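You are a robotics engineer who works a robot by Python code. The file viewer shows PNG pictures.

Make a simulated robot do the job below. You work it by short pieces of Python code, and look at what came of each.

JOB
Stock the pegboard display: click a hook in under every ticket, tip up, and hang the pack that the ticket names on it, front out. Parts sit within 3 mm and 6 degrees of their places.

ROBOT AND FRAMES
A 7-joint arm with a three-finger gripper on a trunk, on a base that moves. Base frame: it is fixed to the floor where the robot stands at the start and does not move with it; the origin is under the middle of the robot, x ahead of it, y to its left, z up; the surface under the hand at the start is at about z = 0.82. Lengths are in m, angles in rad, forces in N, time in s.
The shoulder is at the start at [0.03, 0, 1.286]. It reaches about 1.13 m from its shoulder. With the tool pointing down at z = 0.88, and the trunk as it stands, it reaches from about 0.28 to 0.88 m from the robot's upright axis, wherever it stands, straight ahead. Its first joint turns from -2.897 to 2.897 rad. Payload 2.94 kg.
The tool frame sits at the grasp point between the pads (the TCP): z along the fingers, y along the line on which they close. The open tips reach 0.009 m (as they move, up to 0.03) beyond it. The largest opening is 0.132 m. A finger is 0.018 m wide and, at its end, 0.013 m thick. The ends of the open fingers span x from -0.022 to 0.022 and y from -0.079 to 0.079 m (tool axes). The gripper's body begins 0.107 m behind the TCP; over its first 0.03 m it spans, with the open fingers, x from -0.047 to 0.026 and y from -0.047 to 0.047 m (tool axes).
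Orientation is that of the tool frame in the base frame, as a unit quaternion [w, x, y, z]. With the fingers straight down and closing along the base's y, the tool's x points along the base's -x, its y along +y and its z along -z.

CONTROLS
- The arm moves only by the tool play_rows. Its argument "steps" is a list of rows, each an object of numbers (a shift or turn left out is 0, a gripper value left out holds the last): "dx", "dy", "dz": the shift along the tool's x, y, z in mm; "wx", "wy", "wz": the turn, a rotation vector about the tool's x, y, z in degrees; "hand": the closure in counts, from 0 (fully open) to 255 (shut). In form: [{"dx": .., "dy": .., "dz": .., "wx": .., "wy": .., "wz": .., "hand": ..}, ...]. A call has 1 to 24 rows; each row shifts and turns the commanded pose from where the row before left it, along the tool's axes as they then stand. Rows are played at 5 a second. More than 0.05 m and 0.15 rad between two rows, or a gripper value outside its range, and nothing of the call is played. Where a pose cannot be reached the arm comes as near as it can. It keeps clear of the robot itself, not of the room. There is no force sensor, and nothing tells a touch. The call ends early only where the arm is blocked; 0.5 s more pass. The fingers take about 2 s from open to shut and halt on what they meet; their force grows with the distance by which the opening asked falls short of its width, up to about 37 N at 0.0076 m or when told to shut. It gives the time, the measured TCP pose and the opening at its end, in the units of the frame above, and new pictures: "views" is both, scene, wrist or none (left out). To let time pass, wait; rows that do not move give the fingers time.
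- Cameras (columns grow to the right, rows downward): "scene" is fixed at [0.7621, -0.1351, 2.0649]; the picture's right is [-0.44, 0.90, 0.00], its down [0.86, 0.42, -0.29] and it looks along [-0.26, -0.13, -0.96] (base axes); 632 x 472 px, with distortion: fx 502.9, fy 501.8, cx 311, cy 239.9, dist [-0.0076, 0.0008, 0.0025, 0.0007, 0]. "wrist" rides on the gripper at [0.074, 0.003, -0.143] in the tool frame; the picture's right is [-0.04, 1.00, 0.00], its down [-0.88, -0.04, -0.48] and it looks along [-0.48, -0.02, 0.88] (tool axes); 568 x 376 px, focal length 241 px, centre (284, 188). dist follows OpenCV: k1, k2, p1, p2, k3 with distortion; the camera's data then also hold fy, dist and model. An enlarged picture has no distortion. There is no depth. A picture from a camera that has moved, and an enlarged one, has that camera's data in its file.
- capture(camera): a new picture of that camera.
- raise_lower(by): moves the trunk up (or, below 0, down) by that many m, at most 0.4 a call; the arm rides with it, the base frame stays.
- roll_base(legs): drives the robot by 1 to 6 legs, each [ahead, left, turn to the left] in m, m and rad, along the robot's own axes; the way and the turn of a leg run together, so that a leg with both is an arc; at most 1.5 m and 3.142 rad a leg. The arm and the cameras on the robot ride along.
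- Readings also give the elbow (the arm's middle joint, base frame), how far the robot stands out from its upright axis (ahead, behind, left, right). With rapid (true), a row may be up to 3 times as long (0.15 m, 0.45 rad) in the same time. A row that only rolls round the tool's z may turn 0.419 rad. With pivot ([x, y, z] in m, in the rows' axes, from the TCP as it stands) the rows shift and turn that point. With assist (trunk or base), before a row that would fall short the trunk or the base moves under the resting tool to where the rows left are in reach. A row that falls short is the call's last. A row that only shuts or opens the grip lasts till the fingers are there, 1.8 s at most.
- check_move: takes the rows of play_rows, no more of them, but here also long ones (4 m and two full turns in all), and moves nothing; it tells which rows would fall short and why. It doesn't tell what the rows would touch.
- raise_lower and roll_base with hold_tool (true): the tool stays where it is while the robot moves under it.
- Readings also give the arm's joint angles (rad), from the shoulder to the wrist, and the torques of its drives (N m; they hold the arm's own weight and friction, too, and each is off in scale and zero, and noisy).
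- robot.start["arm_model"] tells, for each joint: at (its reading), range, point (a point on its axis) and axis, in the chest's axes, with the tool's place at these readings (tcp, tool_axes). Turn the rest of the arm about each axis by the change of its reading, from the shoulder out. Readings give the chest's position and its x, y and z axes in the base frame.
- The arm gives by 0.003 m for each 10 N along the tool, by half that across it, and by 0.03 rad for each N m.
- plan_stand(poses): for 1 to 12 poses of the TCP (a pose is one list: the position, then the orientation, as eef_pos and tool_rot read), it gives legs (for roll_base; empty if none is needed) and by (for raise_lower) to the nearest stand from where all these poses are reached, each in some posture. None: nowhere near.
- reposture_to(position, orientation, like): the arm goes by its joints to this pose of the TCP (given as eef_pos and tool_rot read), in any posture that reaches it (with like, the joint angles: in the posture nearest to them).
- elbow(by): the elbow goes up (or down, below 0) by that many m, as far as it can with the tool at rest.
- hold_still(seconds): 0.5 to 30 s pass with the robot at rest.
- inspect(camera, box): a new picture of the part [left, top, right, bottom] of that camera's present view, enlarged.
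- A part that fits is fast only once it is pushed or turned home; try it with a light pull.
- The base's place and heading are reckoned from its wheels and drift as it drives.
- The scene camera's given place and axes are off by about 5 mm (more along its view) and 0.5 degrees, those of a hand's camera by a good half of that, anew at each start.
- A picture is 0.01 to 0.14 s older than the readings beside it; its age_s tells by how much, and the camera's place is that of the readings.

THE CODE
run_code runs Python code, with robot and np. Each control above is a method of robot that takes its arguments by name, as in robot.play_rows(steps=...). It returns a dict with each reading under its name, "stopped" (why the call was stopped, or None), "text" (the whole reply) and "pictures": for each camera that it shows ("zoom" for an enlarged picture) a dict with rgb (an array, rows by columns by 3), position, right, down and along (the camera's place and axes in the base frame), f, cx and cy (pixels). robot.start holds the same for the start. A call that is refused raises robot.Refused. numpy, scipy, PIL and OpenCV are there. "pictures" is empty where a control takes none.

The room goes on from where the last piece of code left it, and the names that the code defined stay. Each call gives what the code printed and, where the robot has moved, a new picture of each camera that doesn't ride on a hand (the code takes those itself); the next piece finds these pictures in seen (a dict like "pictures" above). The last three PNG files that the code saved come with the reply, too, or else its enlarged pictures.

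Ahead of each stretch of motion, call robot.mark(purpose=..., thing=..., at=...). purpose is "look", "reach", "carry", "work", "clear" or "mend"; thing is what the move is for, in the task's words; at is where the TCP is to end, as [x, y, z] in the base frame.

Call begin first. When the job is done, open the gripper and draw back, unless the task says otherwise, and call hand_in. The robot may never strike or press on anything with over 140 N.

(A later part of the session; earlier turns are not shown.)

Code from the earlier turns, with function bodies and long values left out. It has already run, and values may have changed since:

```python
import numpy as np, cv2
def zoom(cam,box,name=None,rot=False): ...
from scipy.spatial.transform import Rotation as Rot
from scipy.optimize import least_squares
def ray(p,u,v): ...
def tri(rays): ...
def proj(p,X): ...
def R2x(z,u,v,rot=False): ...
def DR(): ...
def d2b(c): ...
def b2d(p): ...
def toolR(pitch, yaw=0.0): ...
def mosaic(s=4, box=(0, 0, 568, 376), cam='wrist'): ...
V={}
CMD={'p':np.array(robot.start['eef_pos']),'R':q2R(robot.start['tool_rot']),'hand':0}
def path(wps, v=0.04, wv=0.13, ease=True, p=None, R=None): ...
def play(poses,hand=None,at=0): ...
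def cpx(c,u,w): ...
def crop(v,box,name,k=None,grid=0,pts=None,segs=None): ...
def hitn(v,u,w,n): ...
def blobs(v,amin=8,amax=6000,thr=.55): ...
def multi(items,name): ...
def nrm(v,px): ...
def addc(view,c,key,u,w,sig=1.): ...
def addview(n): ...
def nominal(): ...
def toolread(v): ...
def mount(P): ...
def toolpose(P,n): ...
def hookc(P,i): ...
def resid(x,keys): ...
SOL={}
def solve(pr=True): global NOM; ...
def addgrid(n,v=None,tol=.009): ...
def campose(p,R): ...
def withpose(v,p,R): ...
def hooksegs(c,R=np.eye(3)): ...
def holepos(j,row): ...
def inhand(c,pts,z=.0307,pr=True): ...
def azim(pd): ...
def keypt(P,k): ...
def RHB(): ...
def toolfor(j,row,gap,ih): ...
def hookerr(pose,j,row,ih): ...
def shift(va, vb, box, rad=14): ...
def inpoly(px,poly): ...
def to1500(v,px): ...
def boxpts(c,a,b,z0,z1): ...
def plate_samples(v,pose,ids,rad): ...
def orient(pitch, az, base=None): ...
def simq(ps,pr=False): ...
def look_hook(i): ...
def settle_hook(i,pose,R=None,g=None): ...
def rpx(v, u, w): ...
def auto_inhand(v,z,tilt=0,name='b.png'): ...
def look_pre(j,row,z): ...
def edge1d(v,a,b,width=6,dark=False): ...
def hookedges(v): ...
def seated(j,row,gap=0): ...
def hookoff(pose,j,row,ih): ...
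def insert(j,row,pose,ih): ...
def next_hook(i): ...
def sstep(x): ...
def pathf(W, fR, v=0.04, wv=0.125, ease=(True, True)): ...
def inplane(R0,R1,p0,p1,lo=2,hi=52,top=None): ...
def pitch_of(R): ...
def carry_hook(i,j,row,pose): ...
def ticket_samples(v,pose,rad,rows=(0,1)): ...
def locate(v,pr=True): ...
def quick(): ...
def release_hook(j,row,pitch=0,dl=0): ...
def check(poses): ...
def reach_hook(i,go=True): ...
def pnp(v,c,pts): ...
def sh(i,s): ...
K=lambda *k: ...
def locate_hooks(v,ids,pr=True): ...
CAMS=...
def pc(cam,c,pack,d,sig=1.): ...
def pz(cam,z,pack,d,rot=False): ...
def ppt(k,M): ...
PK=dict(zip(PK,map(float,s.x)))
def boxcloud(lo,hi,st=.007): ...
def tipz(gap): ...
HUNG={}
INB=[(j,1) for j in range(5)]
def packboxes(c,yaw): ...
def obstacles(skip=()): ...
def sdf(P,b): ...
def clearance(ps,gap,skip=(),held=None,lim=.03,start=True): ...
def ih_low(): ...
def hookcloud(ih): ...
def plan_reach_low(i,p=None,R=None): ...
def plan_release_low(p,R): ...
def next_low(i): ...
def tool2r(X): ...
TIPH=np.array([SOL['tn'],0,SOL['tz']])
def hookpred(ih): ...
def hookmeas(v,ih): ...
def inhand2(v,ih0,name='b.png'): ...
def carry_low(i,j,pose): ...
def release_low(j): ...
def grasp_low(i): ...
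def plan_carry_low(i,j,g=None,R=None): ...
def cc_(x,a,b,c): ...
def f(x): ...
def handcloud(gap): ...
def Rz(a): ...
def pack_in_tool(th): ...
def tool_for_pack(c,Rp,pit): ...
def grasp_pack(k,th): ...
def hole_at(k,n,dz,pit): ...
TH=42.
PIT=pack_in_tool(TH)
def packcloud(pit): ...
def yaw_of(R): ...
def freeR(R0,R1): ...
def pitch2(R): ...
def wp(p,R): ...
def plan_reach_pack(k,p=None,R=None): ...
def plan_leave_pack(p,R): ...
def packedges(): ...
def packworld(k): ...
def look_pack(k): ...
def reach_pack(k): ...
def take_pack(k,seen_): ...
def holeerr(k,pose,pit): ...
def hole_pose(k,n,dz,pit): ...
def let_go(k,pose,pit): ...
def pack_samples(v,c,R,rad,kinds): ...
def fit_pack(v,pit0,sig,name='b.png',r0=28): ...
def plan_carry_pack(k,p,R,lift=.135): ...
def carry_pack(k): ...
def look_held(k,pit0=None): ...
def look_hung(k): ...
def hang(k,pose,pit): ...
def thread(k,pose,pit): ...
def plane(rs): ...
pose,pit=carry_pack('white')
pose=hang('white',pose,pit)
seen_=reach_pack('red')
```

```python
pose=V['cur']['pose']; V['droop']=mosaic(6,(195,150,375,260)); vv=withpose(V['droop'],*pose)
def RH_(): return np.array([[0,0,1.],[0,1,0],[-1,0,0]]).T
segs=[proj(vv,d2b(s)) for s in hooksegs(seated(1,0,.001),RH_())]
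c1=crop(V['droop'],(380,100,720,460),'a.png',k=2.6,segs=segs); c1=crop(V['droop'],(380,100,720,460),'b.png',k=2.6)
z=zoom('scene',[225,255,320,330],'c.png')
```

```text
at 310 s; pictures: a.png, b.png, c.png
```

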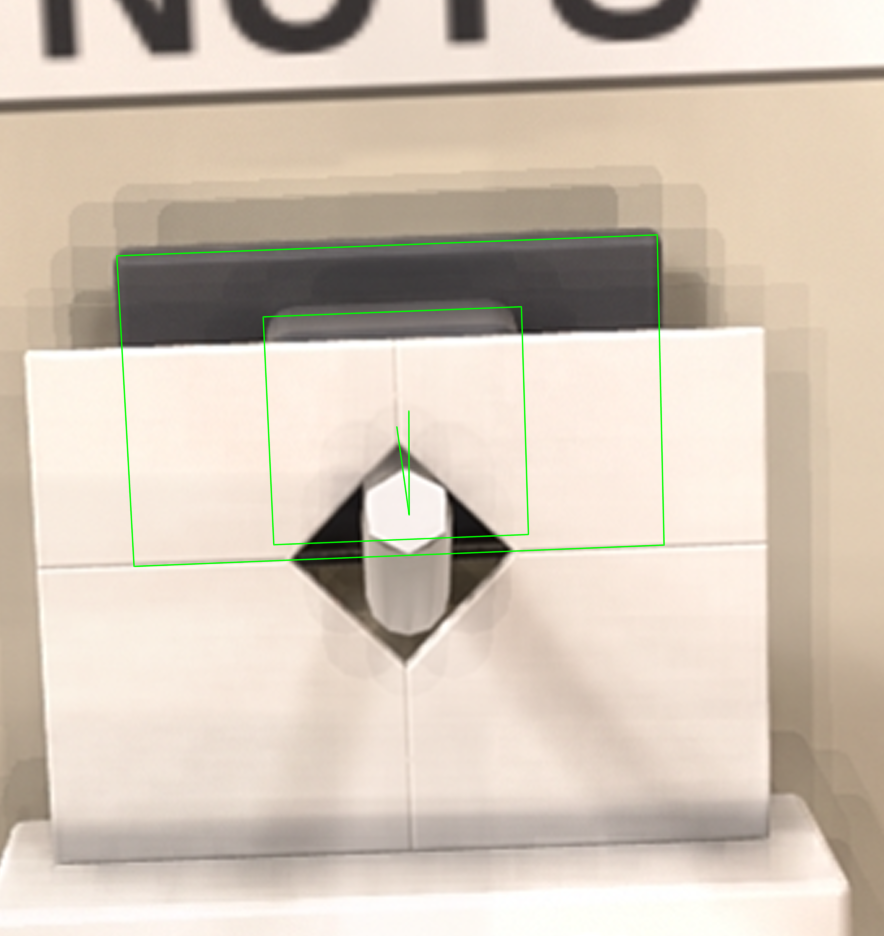

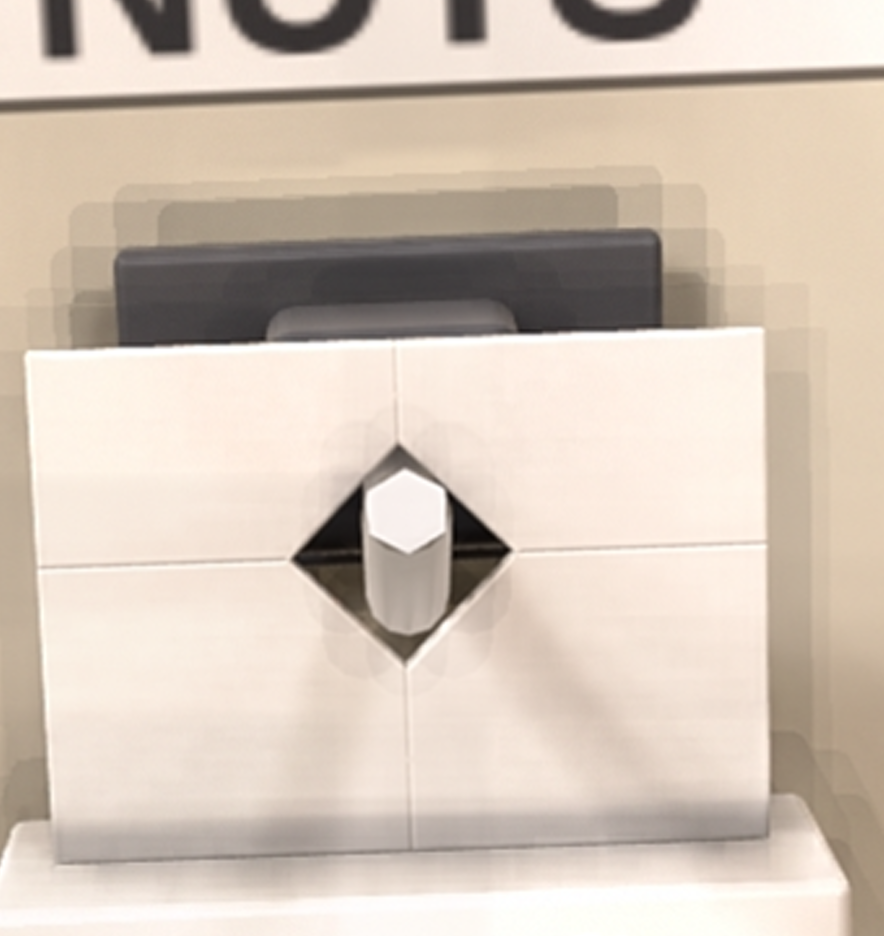

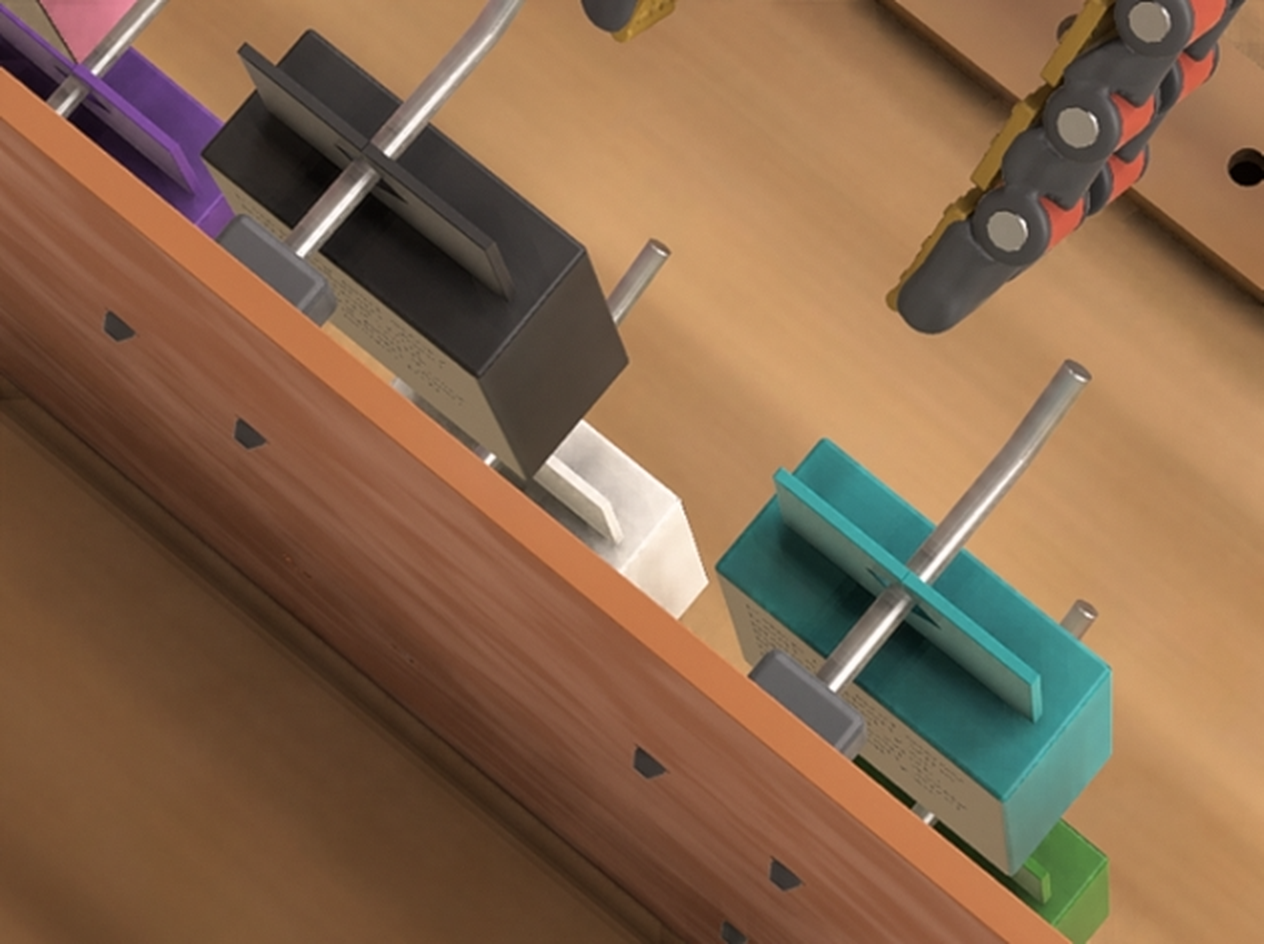

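```python
zz=dict(z); zz['position']=CAMS['s'][0]; zz['right'],zz['down'],zz['along']=CAMS['s'][1].T
def nomtip(j,row): return seated(j,row,.001)+RH_()@TIPH
off=np.mean([np.array(uv)-(proj(zz,d2b(nomtip(*jr)))[0]*2+.5) for jr,uv in(((2,0),(1085,607)),((2,1),(1076,369)))],0); print('scene offset',off,[np.array(uv)-(proj(zz,d2b(nomtip(*jr)))[0]*2+.5) for jr,uv in(((2,0),(1085,607)),((2,1),(1076,369)))])
X,e=tri([R2x(zz,*(np.array([657,247])-off)),ray(vv,*cpx(c1,405,511))]); print('tip rel. nominal mm',(b2d(X)-nomtip(1,0))*1000,e)
def hookfit(views,x0=np.zeros(6),sig=np.array([.003,.0007,.0007,.02,.1,.03])):
    def mk(x): return seated(1,0,.001)+x[:3],Rot.from_rotvec(x[3:]).as_matrix()@RH_()
    def f(x):
        c,R=mk(x); r=[]
        for v,M,px,s in views: r+=list((proj(v,d2b(c+R@np.array(M)))[0]-px)*964/v['f']/s)
        return np.r_[r,x/sig]
    s=least_squares(f,x0,x_scale=.001); print('hook offset mm',(s.x[:3]*1000).round(1),'deg',np.degrees(s.x[3:]).round(1),'res',s.fun.round(1)); return mk(s.x)
ph,pw=SOL['ph'],SOL['pw']
HV=[(vv,TIPH,cpx(c1,405,511),1),(vv,(ph,pw,0),cpx(c1,115,261),1.5),(vv,(ph,-pw,0),cpx(c1,661,240),1.5),(zz,TIPH,(np.array([657,247])-off-.5)/2,.4)]
HC,HR=hookfit(HV)
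for t in (.015,.035,.058): print('rod',(HC+HR@[0,0,t])-[0,*holepos(1,0)[1:]])
print('tip',(HC+HR@TIPH)-[0,*holepos(1,0)[1:]])
```

```text
scene offset [-4.0867 -0.2025] [array([-4.2853, -1.172 ]), array([-3.8881,  0.767 ])]
tip rel. nominal mm [-2.9488  0.4393 -5.121 ] [0.0, 0.0]
hook offset mm [-2.5 -0.  -0.1] deg [ 0.  -4.  -0.4] res [-0.   0.   0.1  0.  -0.   0.  -0.1  0.1 -0.8 -0.  -0.2  0.  -0.7 -0.2]
rod [ 0.1641  0.0001 -0.0012]
rod [ 0.1442  0.0002 -0.0025]
rod [ 0.1212  0.0003 -0.0041]
tip [0.1064 0.0004 0.0027]
at 310 s; pictures: none, as the robot has not moved
```

```python
CMD['p'],CMD['R']=pose
tgt=hole_pose('white',.1467,-.0061,PIT); c=b2d(tgt[0])
ps=path([(d2b(c+[-.03,0,.010]),toolR(TH)),(d2b(c+[-.004,0,0]),toolR(TH))],v=.03); ps.append([ps[-1][0],ps[-1][1],None])
HUNG['white']=np.array([.1467,holepos(1,0)[1],holepos(1,0)[2]-.0061-PK['hz']]); clearance(ps,.069,lim=.02)
robot.mark(purpose='mend',thing='pack WING NUTS',at=[float(x) for x in tgt[0]]); play(ps)
def look_rel(k,c):
    v=mosaic(4,(0,28,568,300)); V['cur']=v; pose=locate(v); p,R=pose
    pit=fit_pack(v,(R.T@(d2b(c)-p),R.T@DR()),np.array([.003,.002,.002,.02,.01,.02]),r0=18); holeerr(k,pose,pit); print('pack in tool vs plan (pack axes) mm',PIT[1].T@(pit[0]+pit[1]@[0,0,.05]-PIT[0]-PIT[1]@[0,0,.05])*1000); return pose,pit
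pose,pit=look_rel('white',HUNG['white'])
```

```text
clear: tips-white 7@3, fingers-white 7@4, fingers-green 19@3, fingers-purple 19@4
t 311.5 stopped None tcp(d) [0.1289 0.2105 0.9263] err tool mm [-1.  -1.2 -1.6] rot deg [-0.25  0.21  0.13] grip 0.0691
   q [0.668, 0.499, 0.792, 1.627, -0.585, -0.644, 0.171] tau [-0.58, -29.42, -20.05, -5.38, 0.4, -2.18, 0.05]
locate edges 36 blobs 7 med px 0.23 vs reading [-1.  -0.3 -0.9 -0.1  0.6  0.8] tcp [0.128  0.2103 0.9245] vs cmd(d) [-1.4 -1.4  0. ] [-0.16  0.22  0.17]
pack fit {'side': (24, 0.7), 'bot': (14, -0.1), 'hole': (18, -0.9), 'tab': (36, -0.5)} med 0.52 shift mm [ 1.4  0.3 -0.3] deg [ 0.17 -0.43 -0.21]
hole n 0.1477, left 0.2, above rod -6.4 mm pack turn(n,l,z) [ 0.2 -0.4 -0.2]
pack in tool vs plan (pack axes) mm [ 6.8617  1.6364 -0.3143]
at 312 s; pictures: scene, b.png
```

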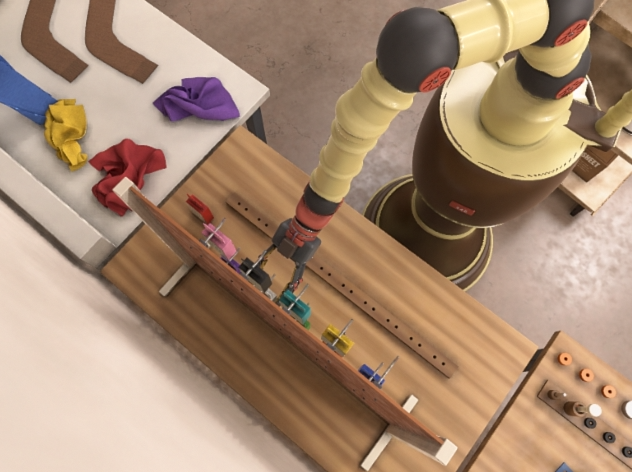

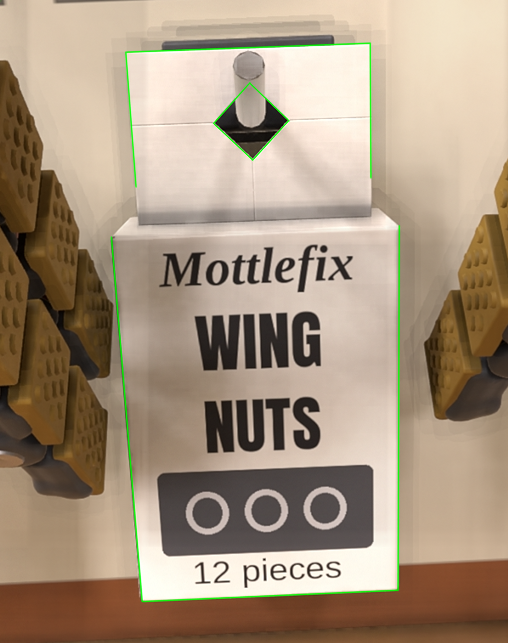

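```python
CMD['p'],CMD['R']=pose; g=pose[0]+DR()@[.0062,.0017,0]; R=toolR(TH)
play([[g,R,None],[g,R,None]]); pose,pit=look_rel('white',HUNG['white']+[.001,0,-.0003])
dy=(PIT[1].T@(pit[0]+pit[1]@[0,0,.05]-PIT[0]-PIT[1]@[0,0,.05]))[1]
if abs(dy)<.0009:
    play([[g,R,157],[g+[0,0,.002],R,None],[g+[0,0,.0042],R,None],[g+[0,0,.0042],R,None]]); pose,pit=look_held('white')
    V['droop2']=mosaic(6,(237,190,331,252)); vv=withpose(V['droop2'],*pose); c1=crop(V['droop2'],(100,0,460,372),'a.png',k=2.2,segs=[proj(vv,d2b(s)) for s in hooksegs(HC,HR)])
```

```text
t 312.3 stopped None tcp(d) [0.1351 0.214  0.9261] err tool mm [-1.8  2.  -0.4] rot deg [ 0.1  -0.09 -0.13] grip 0.0691
   q [0.654, 0.501, 0.792, 1.616, -0.567, -0.641, 0.161] tau [0.3, -29.5, -20.38, -5.19, 0.21, -2.19, 0.11]
locate edges 35 blobs 7 med px 0.22 vs reading [-0.1  0.4 -0.2  0.   0.2 -0.3] tcp [0.1348 0.2138 0.9256] vs cmd(d) [0.6 1.8 1.1] [ 0.08 -0.05 -0.15]
pack fit {'side': (23, 0.3), 'bot': (14, -0.1), 'hole': (18, -0.6), 'tab': (36, -0.4)} med 0.44 shift mm [ 0.5  0.4 -0. ] deg [ 0.15 -0.22 -0.12]
hole n 0.1480, left 0.2, above rod -6.4 mm pack turn(n,l,z) [ 0.2 -0.2 -0.1]
pack in tool vs plan (pack axes) mm [ 0.1662 -1.767  -1.5163]
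at 312 s; pictures: scene, b.png
```

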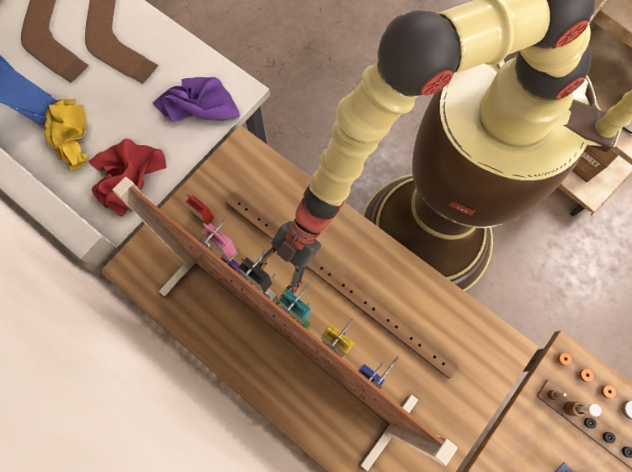

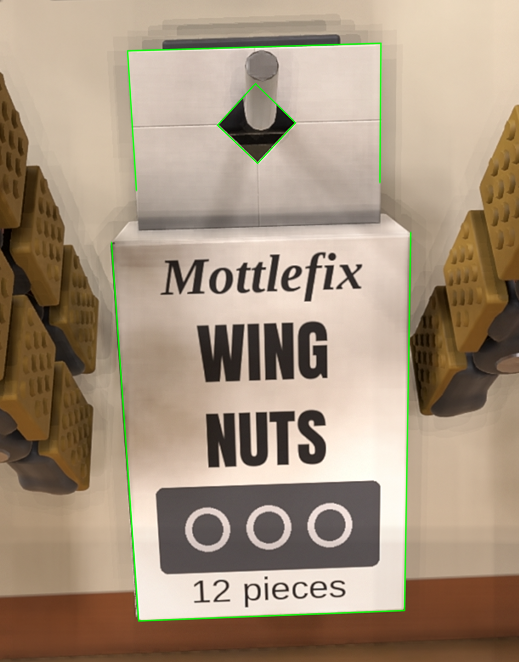

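```python
g=CMD['p']+DR()@[0,-.0011,-.0003]
play([[g,R,130],[g,R,None]]); pose,pit=look_rel('white',HUNG['white']+[.001,0,-.0003])
```

```text
t 313.3 stopped None tcp(d) [0.1351 0.213  0.9252] err tool mm [-1.4  2.1 -0. ] rot deg [-0.01 -0.04 -0.1 ] grip 0.0645
   q [0.66, 0.504, 0.789, 1.616, -0.574, -0.637, 0.168] tau [-0.19, -29.08, -20.59, -5.77, 0.27, -2.12, 0.09]
locate edges 34 blobs 7 med px 0.25 vs reading [-1.3 -0.6 -0.2  0.5  1.2  0.4] tcp [0.1339 0.2115 0.9253] vs cmd(d) [-0.3  0.6  1.1] [ 0.03  0.05 -0.04]
pack fit {'side': (24, 0.6), 'bot': (14, -0.2), 'hole': (17, -0.9), 'tab': (36, -0.4)} med 0.45 shift mm [ 0.5  0.3 -0. ] deg [ 0.16 -0.33 -0.18]
hole n 0.1479, left 0.2, above rod -6.4 mm pack turn(n,l,z) [ 0.2 -0.3 -0.2]
pack in tool vs plan (pack axes) mm [ 1.0092  0.5473 -1.192 ]
at 313 s; pictures: scene, b.png
```

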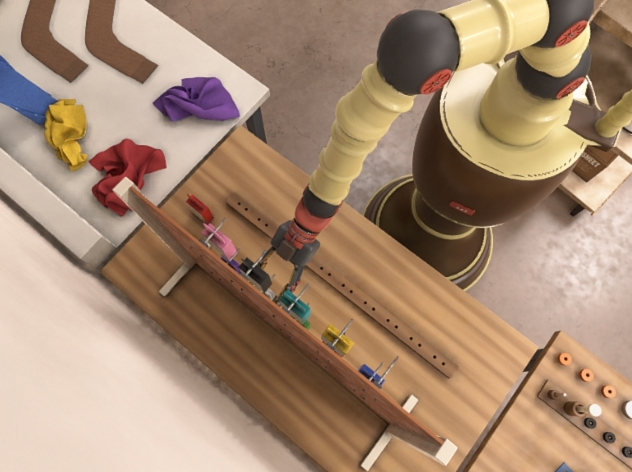

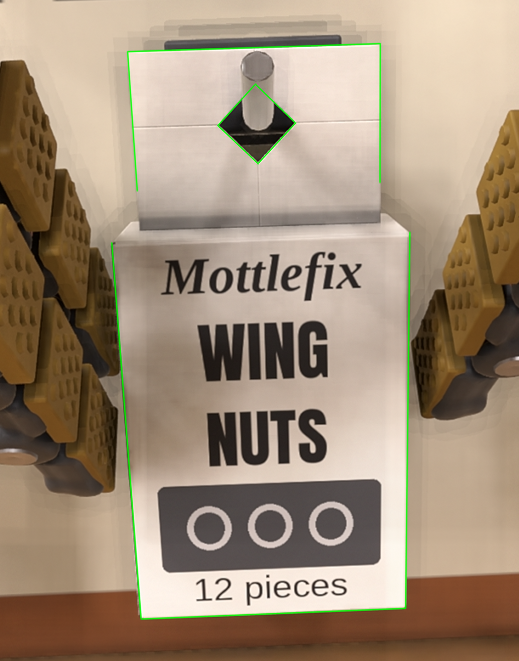

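```python
play([[g,R,157],[g+[0,0,.002],R,None],[g+[0,0,.004],R,None],[g+[0,0,.004],R,None]]); pose,pit=look_held('white')
V['droop2']=mosaic(6,(237,190,331,252)); vv=withpose(V['droop2'],*pose); c1=crop(V['droop2'],(100,0,460,372),'a.png',k=2.2,segs=[proj(vv,d2b(s)) for s in hooksegs(HC,HR)])
```

```text
t 315.1 stopped None tcp(d) [0.1345 0.2122 0.9302] err tool mm [-1.7  1.2 -1.1] rot deg [ 0.05 -0.05 -0.25] grip 0.055
   q [0.656, 0.496, 0.791, 1.62, -0.567, -0.637, 0.161] tau [0.06, -29.8, -21.18, -5.21, 0.23, -2.28, 0.11]
locate edges 38 blobs 7 med px 0.24 vs reading [-0.3  0.1 -1.3  0.1 -0.4 -0. ] tcp [0.1343 0.2123 0.9287] vs cmd(d) [0.  1.3 0.5] [ 0.21 -0.08 -0.28]
pack fit {'side': (24, 2.3), 'bot': (14, -0.8), 'hole': (17, -0.9), 'tab': (35, 0.2)} med 0.7 shift mm [ 1.2 -0.1 -1.2] deg [-0.34  0.39  0.04]
hole n 0.1490, left 1.0, above rod -3.0 mm pack turn(n,l,z) [-0.7  0.3  0.1]
at 315 s; pictures: scene, b.png, a.png
```

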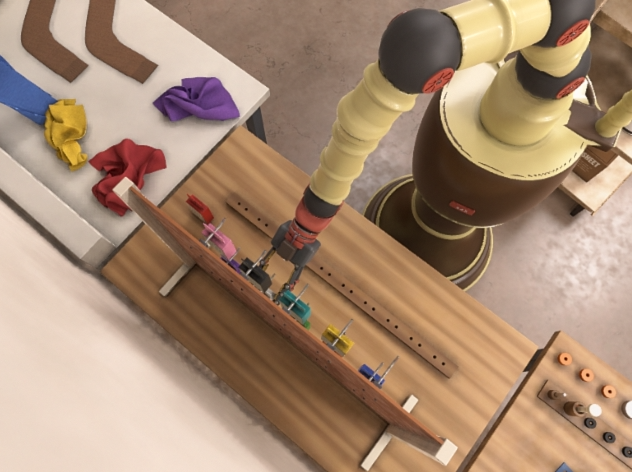

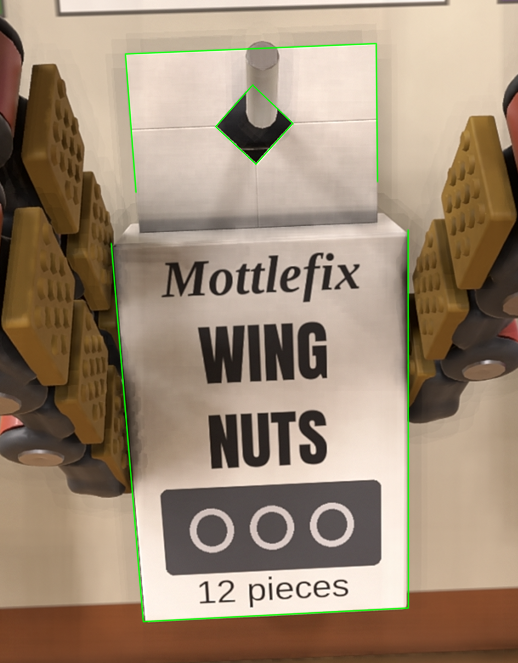

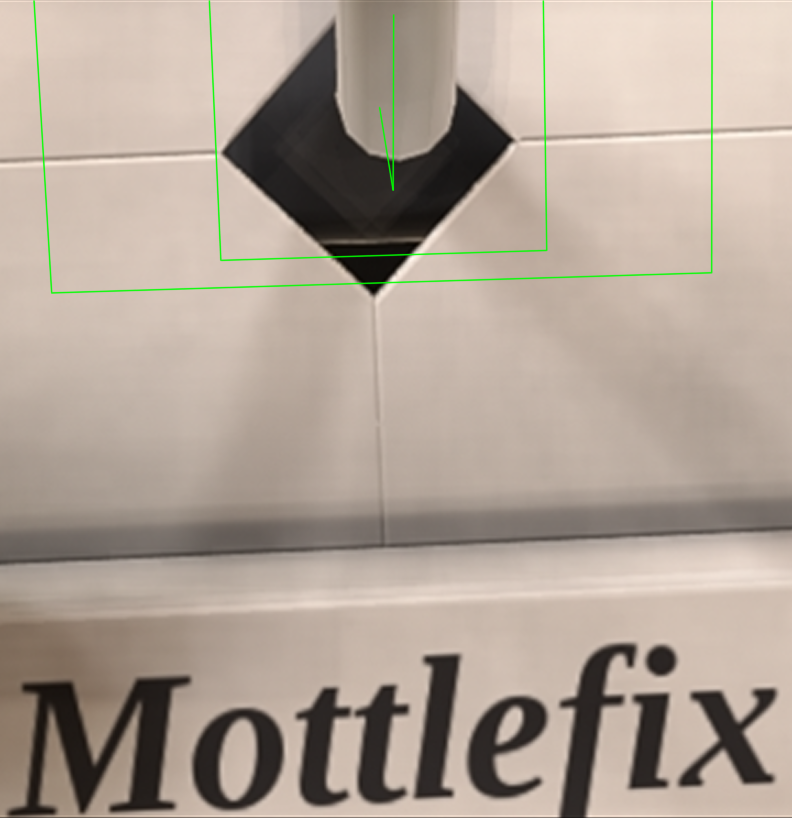

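```python
V['droop2']=mosaic(6,(237,200,331,262)); vv=withpose(V['droop2'],*pose); c1=crop(V['droop2'],(100,0,460,372),'a.png',k=2.2,segs=[proj(vv,d2b(s)) for s in hooksegs(seated(1,0,.001),RH_())])
z=zoom('scene',[225,255,320,330],'c.png')
```

```text
at 315 s; pictures: a.png, c.png
```

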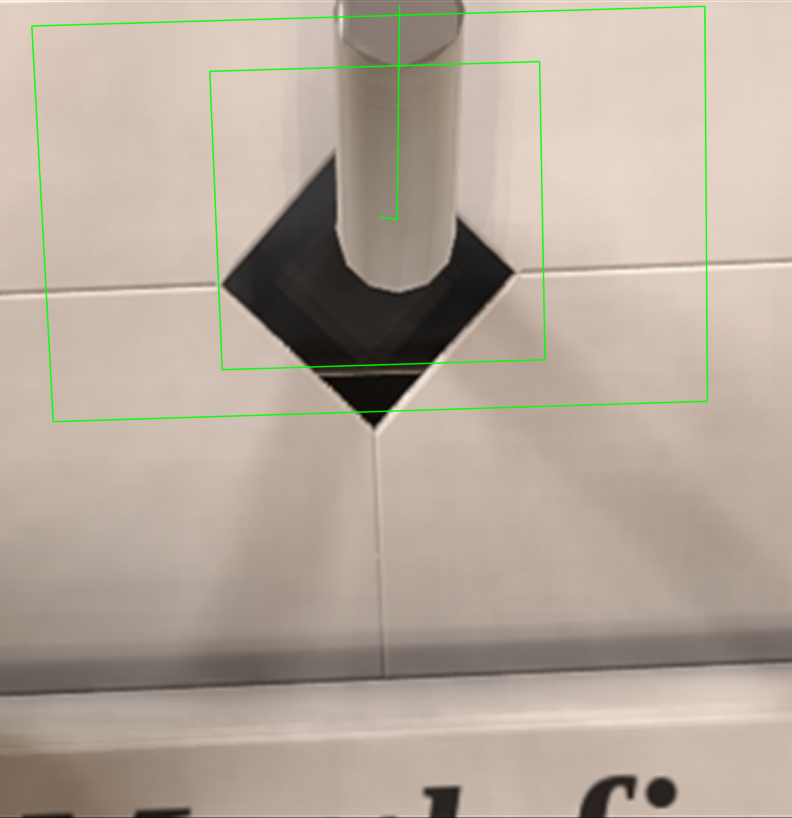

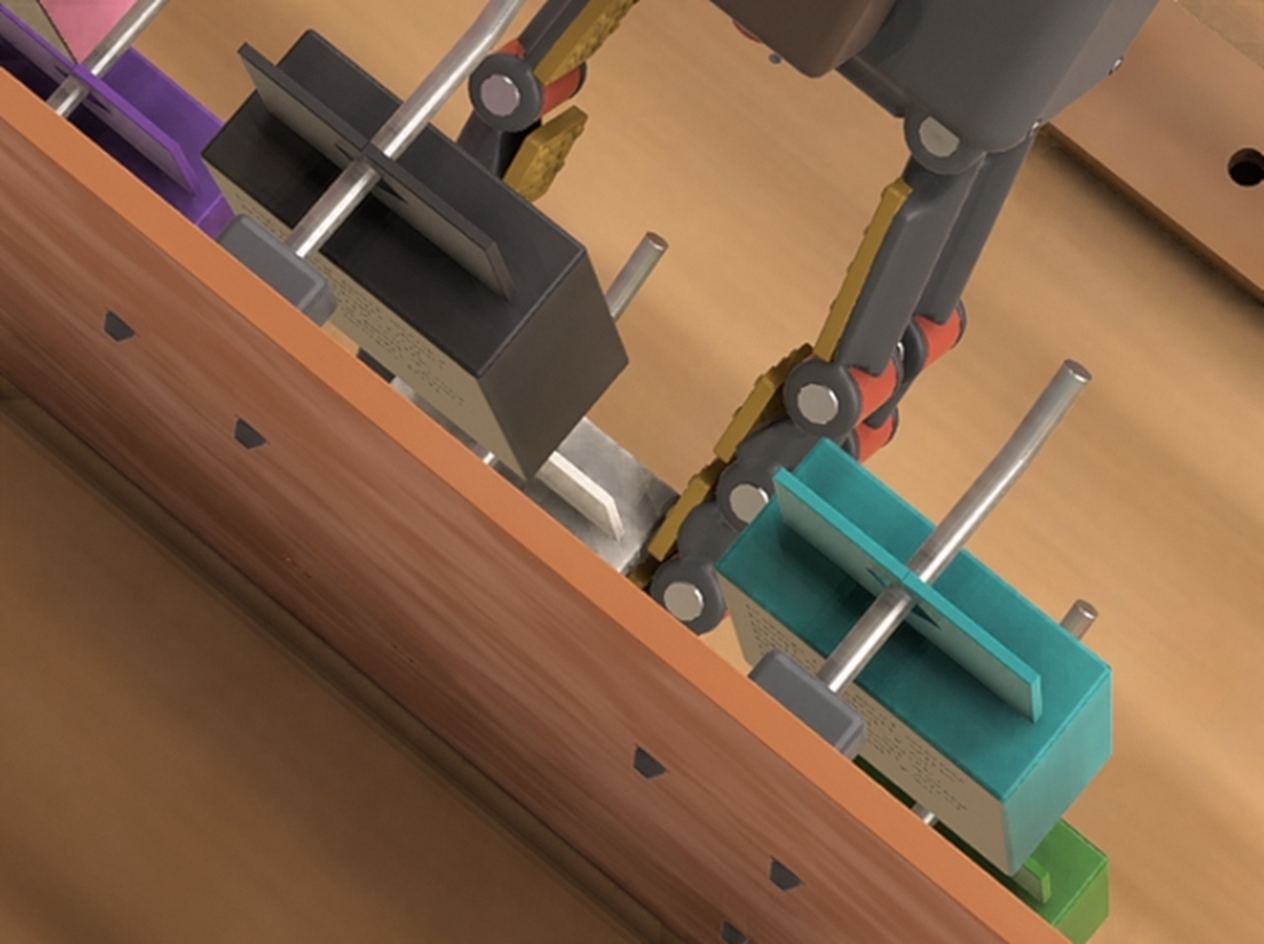

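```python
CMD['p'],CMD['R']=pose; PITW=pit
def hp(n,dz,dl=0):
    x=hole_pose('white',n,dz,PITW); x[0]=x[0]+DR()@[0,dl,0]; return x
b=clearance([hp(.1657,0)],.055,lim=.02,skip=('white','set10'),start=False)
robot.mark(purpose='mend',thing='hook',at=[float(x) for x in hp(.1657,0)[0]])
play([hp(.151,-.0008,.0003),hp(.156,-.0003,.0003),hp(.160,-.0003,.0003),hp(.160,-.0003,.0003)]); pose,pit=look_held('white')
```

```text
clear: tips-board -1@0, fingers-board 11@0
t 316.3 stopped None tcp(d) [0.1465 0.2113 0.933 ] err tool mm [-2.1 -0.5 -0. ] rot deg [-0.19  0.19 -0.02] grip 0.055
   q [0.649, 0.508, 0.77, 1.604, -0.586, -0.611, 0.194] tau [0.14, -30.43, -20.96, -5.83, 0.33, -2.31, 0.06]
locate edges 36 blobs 7 med px 0.24 vs reading [-0.5 -0.1 -0.8  0.8  1.1  0.7] tcp [0.1458 0.2115 0.9317] vs cmd(d) [ 0.6 -0.3  0.3] [-0.06  0.29  0.07]
pack fit {'side': (24, 1.9), 'bot': (14, -0.6), 'hole': (18, -0.5), 'tab': (36, -0.0)} med 0.47 shift mm [ 1.4 -0.2 -1.2] deg [-0.37  0.23  0.06]
hole n 0.1609, left -0.1, above rod -0.1 mm pack turn(n,l,z) [-0.3  0.5  0.1]
at 316 s; pictures: scene, b.png
```

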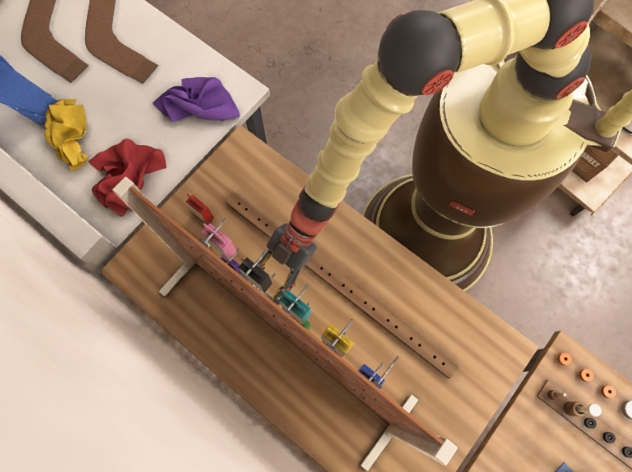

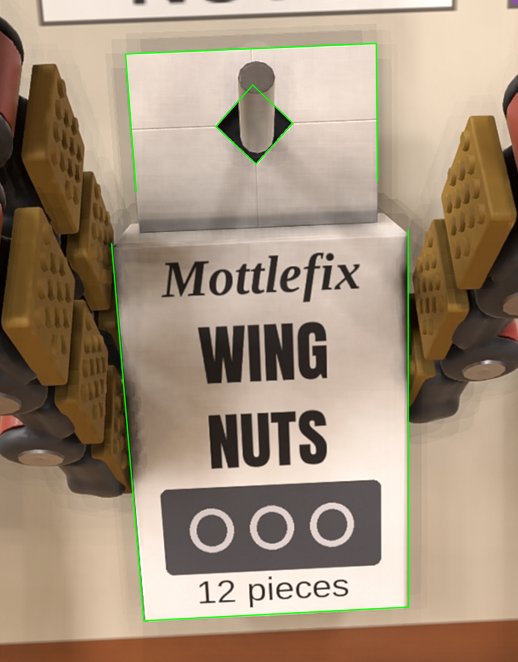

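```python
import inspect as _i
print(PK)
from PIL import Image
r=robot.capture(camera='wrist'); Image.fromarray(r['pictures']['wrist']['rgb']).resize((1136,752),Image.LANCZOS).save('w.png')
r2=robot.capture(camera='scene'); Image.fromarray(r2['pictures']['scene']['rgb']).resize((1264,944),Image.LANCZOS).save('s.png')
zoom('scene',[225,255,320,330],'c.png')
print(r['text'])
```

```text
{'a': 0.01252114490051537, 'b': 0.027468050735040658, 'h': 0.07899383664397291, 'tb': 0.023742014954630047, 'ht': 0.11305695611148746, 'tt': 0.0008825087142538204, 'hz': 0.09893672822938503, 'hy': 0.0075, 'hv': 0.0075, 'zt': 0.8199183175267966}
taken
at 316 s; pictures: w.png, s.png, c.png
```

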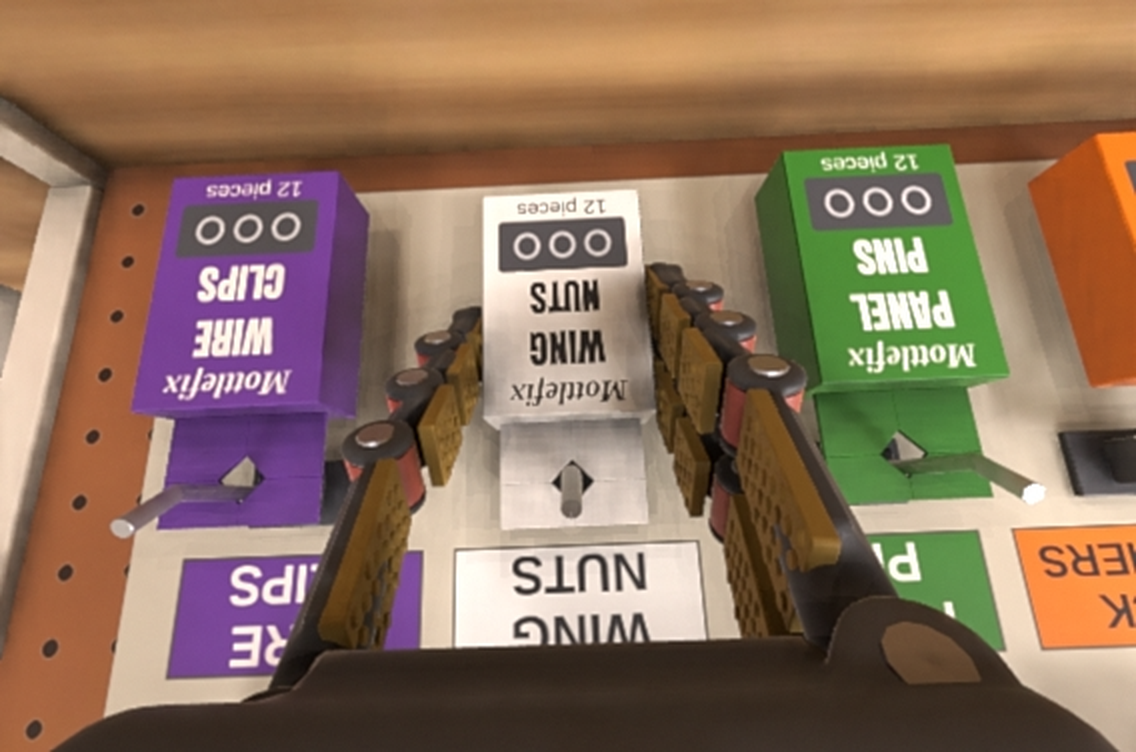

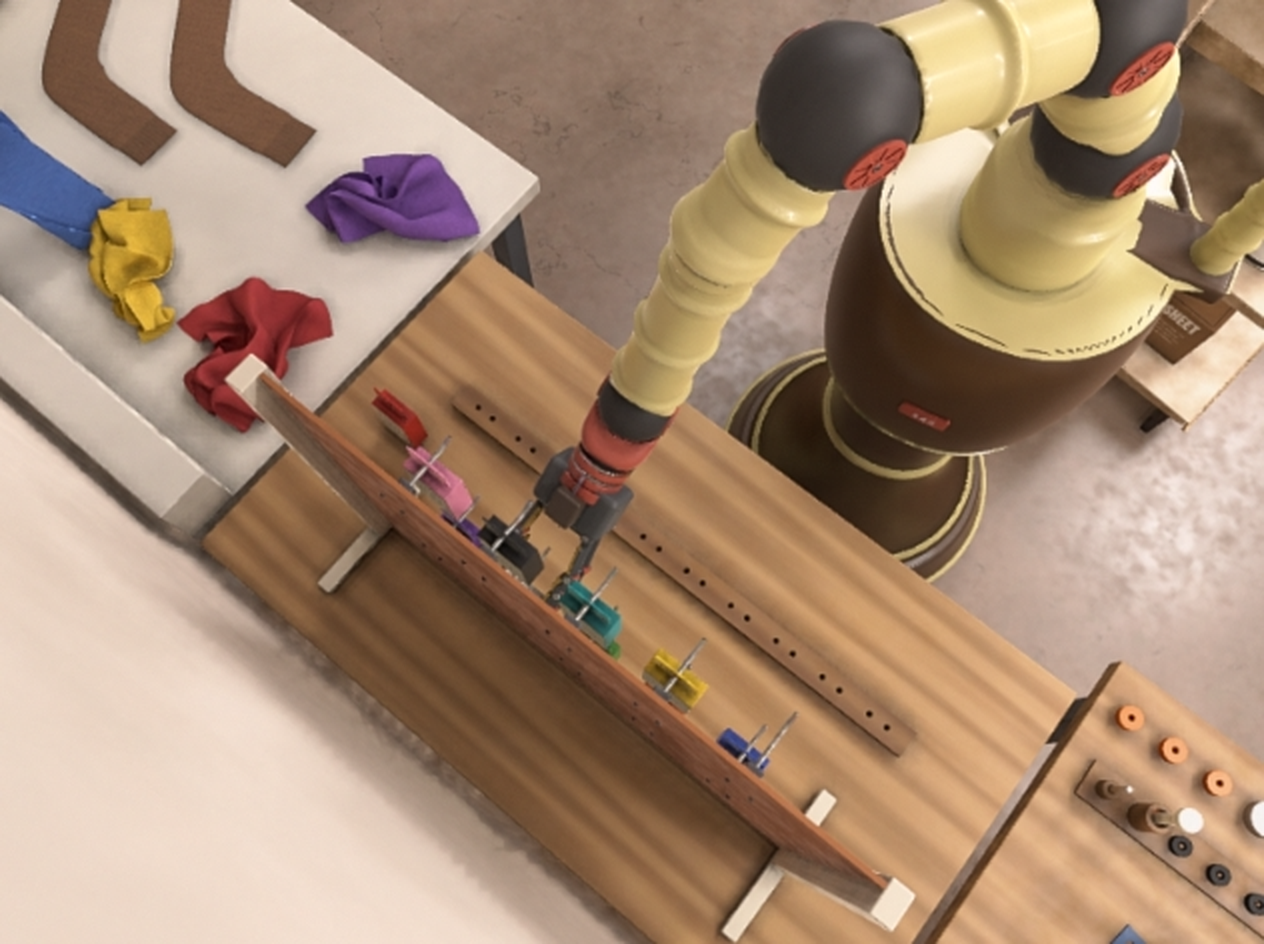

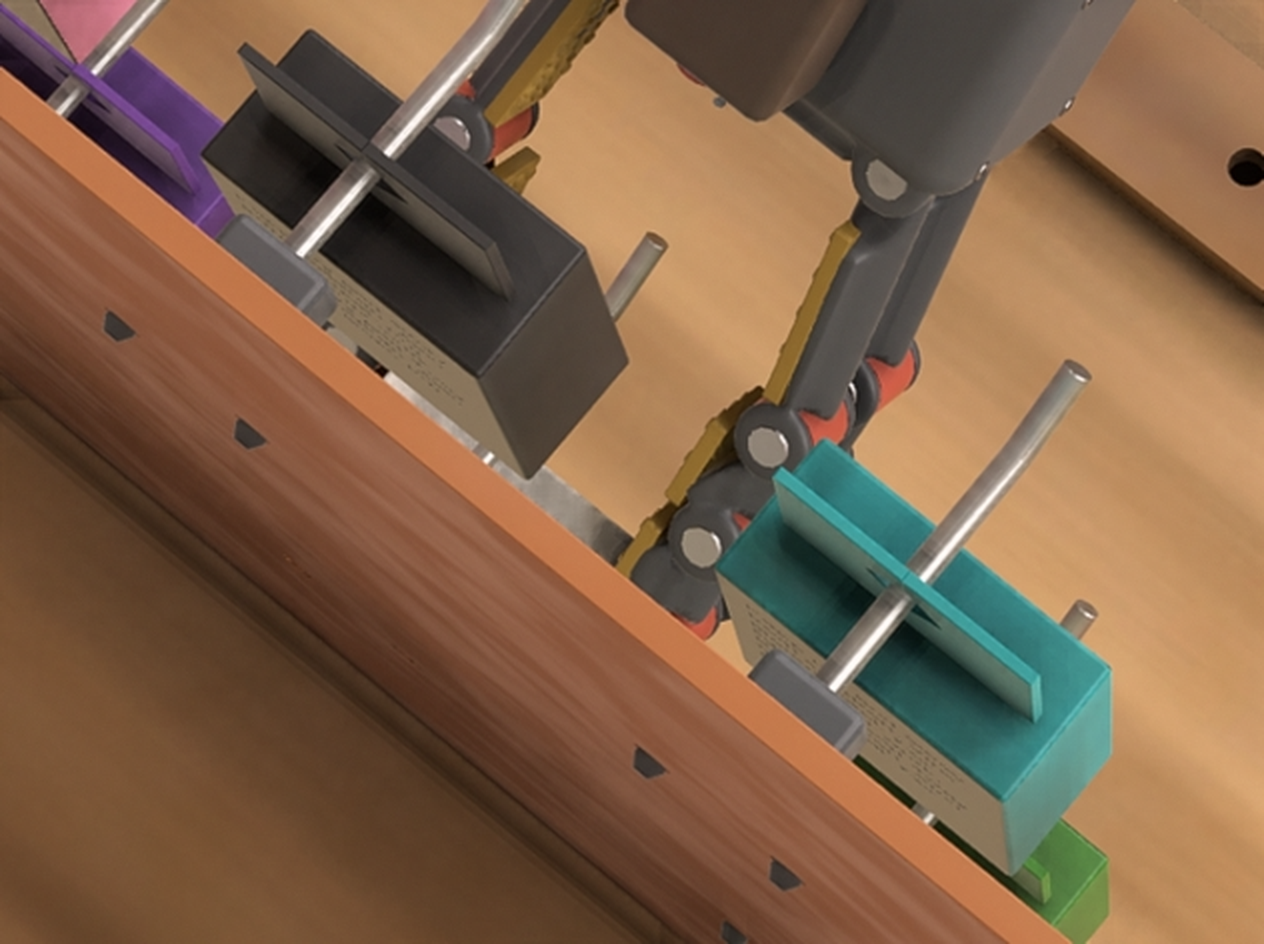

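```python
def hpp(n,dz,dl=0,a=0):
    p,R,_=hp(n,dz,dl); h=p+R@(PITW[0]+PITW[1]@[0,0,PK['hz']]); Q=Rot.from_rotvec(DR()@[0,1,0]*np.radians(a)).as_matrix()
    return [h+Q@(p-h),Q@R,None]
for a in (0,2,3,4,5,6,8):
    x=hpp(.1657-.008*np.radians(a),-.0003,0,a); print(a, np.degrees(np.arcsin(-x[1][2,2])).round(1), end=' ')
    clearance([x],.055,skip=('white','set10'),start=False)
print(HUNG.keys(), INB)
```

```text
0 42.0 clear: tips-board -1@0, fingers-board 11@0, fingers-purple 25@0, fingers-green 26@0
2 44.0 clear: tips-board 1@0, fingers-board 12@0, fingers-purple 25@0, fingers-green 26@0
3 45.0 clear: tips-board 2@0, fingers-board 13@0, fingers-purple 25@0, fingers-green 26@0
4 46.0 clear: tips-board 2@0, fingers-board 13@0, fingers-purple 25@0, fingers-green 26@0
5 47.0 clear: tips-board 3@0, fingers-board 14@0, fingers-purple 25@0, fingers-green 26@0
6 48.0 clear: tips-board 4@0, fingers-board 15@0, fingers-purple 25@0, fingers-green 26@0
8 50.0 clear: tips-board 6@0, fingers-board 16@0, fingers-purple 25@0, fingers-green 26@0
dict_keys(['blue', 'pink', 'green', 'yellow', 'purple', 'orange', 'teal', 'black', 'white']) [(0, 1), (1, 1), (2, 1), (3, 1), (4, 1), (4, 0), (3, 0), (2, 0), (1, 0), (0, 0)]
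at 316 s; pictures: none, as the robot has not moved
```

```python
ps=[hpp(n,-.0003,.0003,a) for n,a in ((.1603,2),(.1612,4.5),(.163,6),(.1655,6),(.168,6),(.1698,6))]
check(ps); robot.mark(purpose='mend',thing='hook under WING NUTS',at=[float(x) for x in ps[-1][0]])
play(ps); pose,pit=look_held('white')
print('pack in hand change mm',((pit[0]-PITW[0])*1000).round(1),Rot.from_matrix(PITW[1].T@pit[1]).as_rotvec(degrees=True).round(1))
zoom('scene',[225,255,320,330],'c.png');
```

```text
t 317.7 stopped None tcp(d) [0.1499 0.2108 0.9347] err tool mm [-0.1 -1.  -2. ] rot deg [-0.27 -0.29 -0.12] grip 0.055
   q [0.632, 0.515, 0.705, 1.607, -0.663, -0.471, 0.288] tau [-0.77, -31.37, -23.68, -8.66, 0.56, -2.67, 0.1]
locate edges 33 blobs 7 med px 0.24 vs reading [-0.9  0.1 -0.3  2.1 -0.3  2.6] tcp [0.1485 0.211  0.9342] vs cmd(d) [-2.7 -0.9  1. ] [-0.07 -0.3   0.1 ]
pack fit {'side': (24, 2.2), 'bot': (14, -0.3), 'hole': (18, -0.2), 'tab': (36, -0.3)} med 0.4 shift mm [ 1.2 -0.2 -1.3] deg [-0.35 -0.09  0.02]
hole n 0.1664, left -0.7, above rod 0.8 mm pack turn(n,l,z) [-0.2  5.6  0. ]
pack in hand change mm [-0.2 -0.1  0.4] [-0.  -0.5 -0. ]
at 318 s; pictures: scene, b.png, c.png
```

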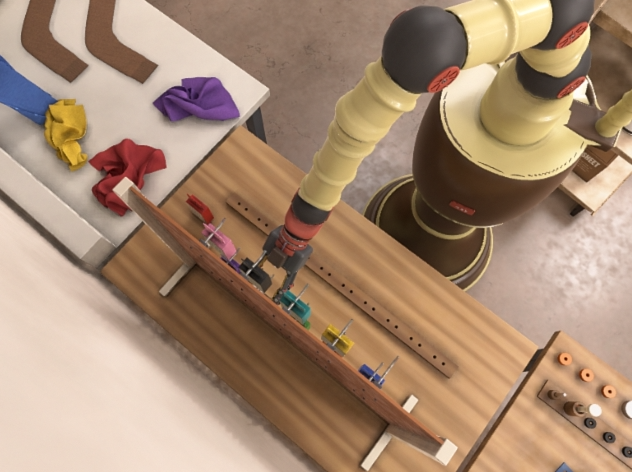

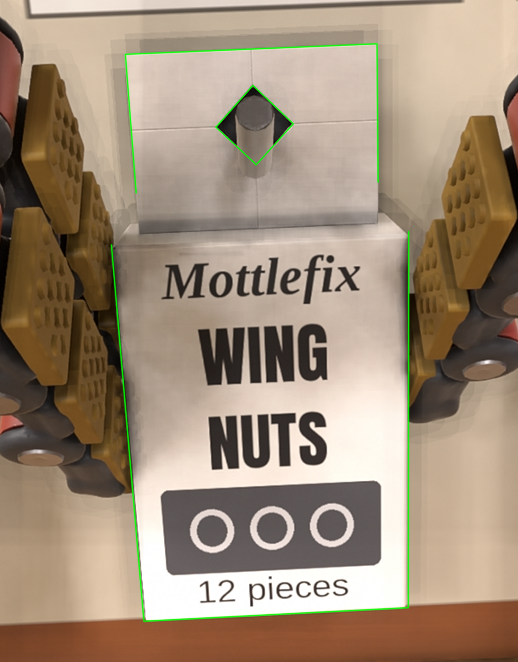

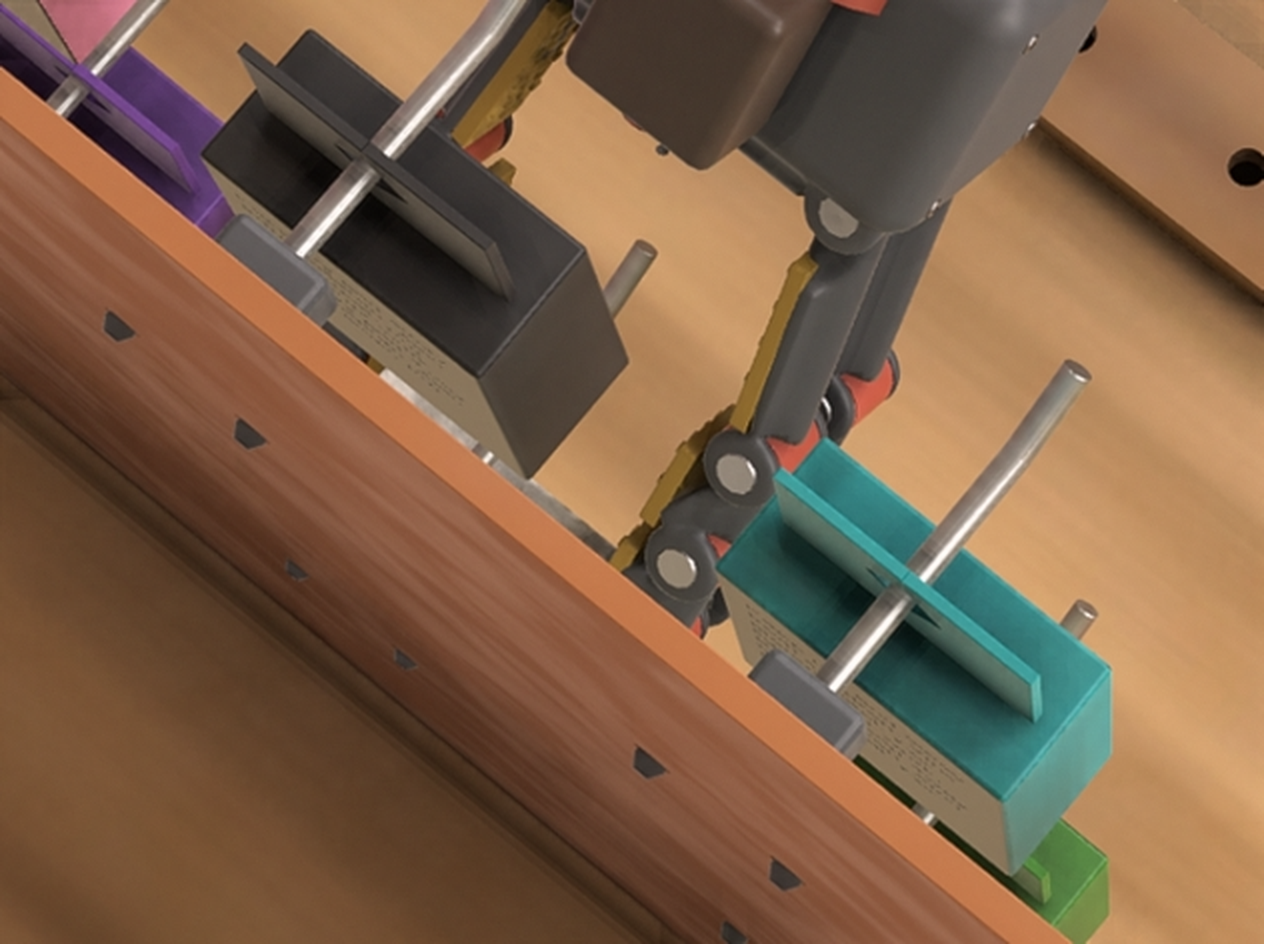

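```python
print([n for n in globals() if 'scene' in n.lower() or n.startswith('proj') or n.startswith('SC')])
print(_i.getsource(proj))
sv=robot.capture(camera='scene')['pictures']['scene']
print({k:v for k,v in sv.items() if k!='rgb'})
zoom('scene',[195,255,320,350],'c.png');
zoom('scene',[290,305,415,400],'d.png');
```

```text
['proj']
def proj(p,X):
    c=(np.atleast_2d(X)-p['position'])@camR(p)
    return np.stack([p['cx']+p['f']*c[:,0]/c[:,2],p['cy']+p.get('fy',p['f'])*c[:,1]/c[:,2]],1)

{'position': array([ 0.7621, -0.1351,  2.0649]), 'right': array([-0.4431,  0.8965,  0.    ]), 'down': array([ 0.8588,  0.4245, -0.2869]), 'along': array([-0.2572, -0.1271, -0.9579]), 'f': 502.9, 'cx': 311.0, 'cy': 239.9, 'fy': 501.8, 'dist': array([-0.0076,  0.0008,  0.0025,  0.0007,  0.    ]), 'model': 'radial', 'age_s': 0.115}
at 318 s; pictures: c.png, d.png
```

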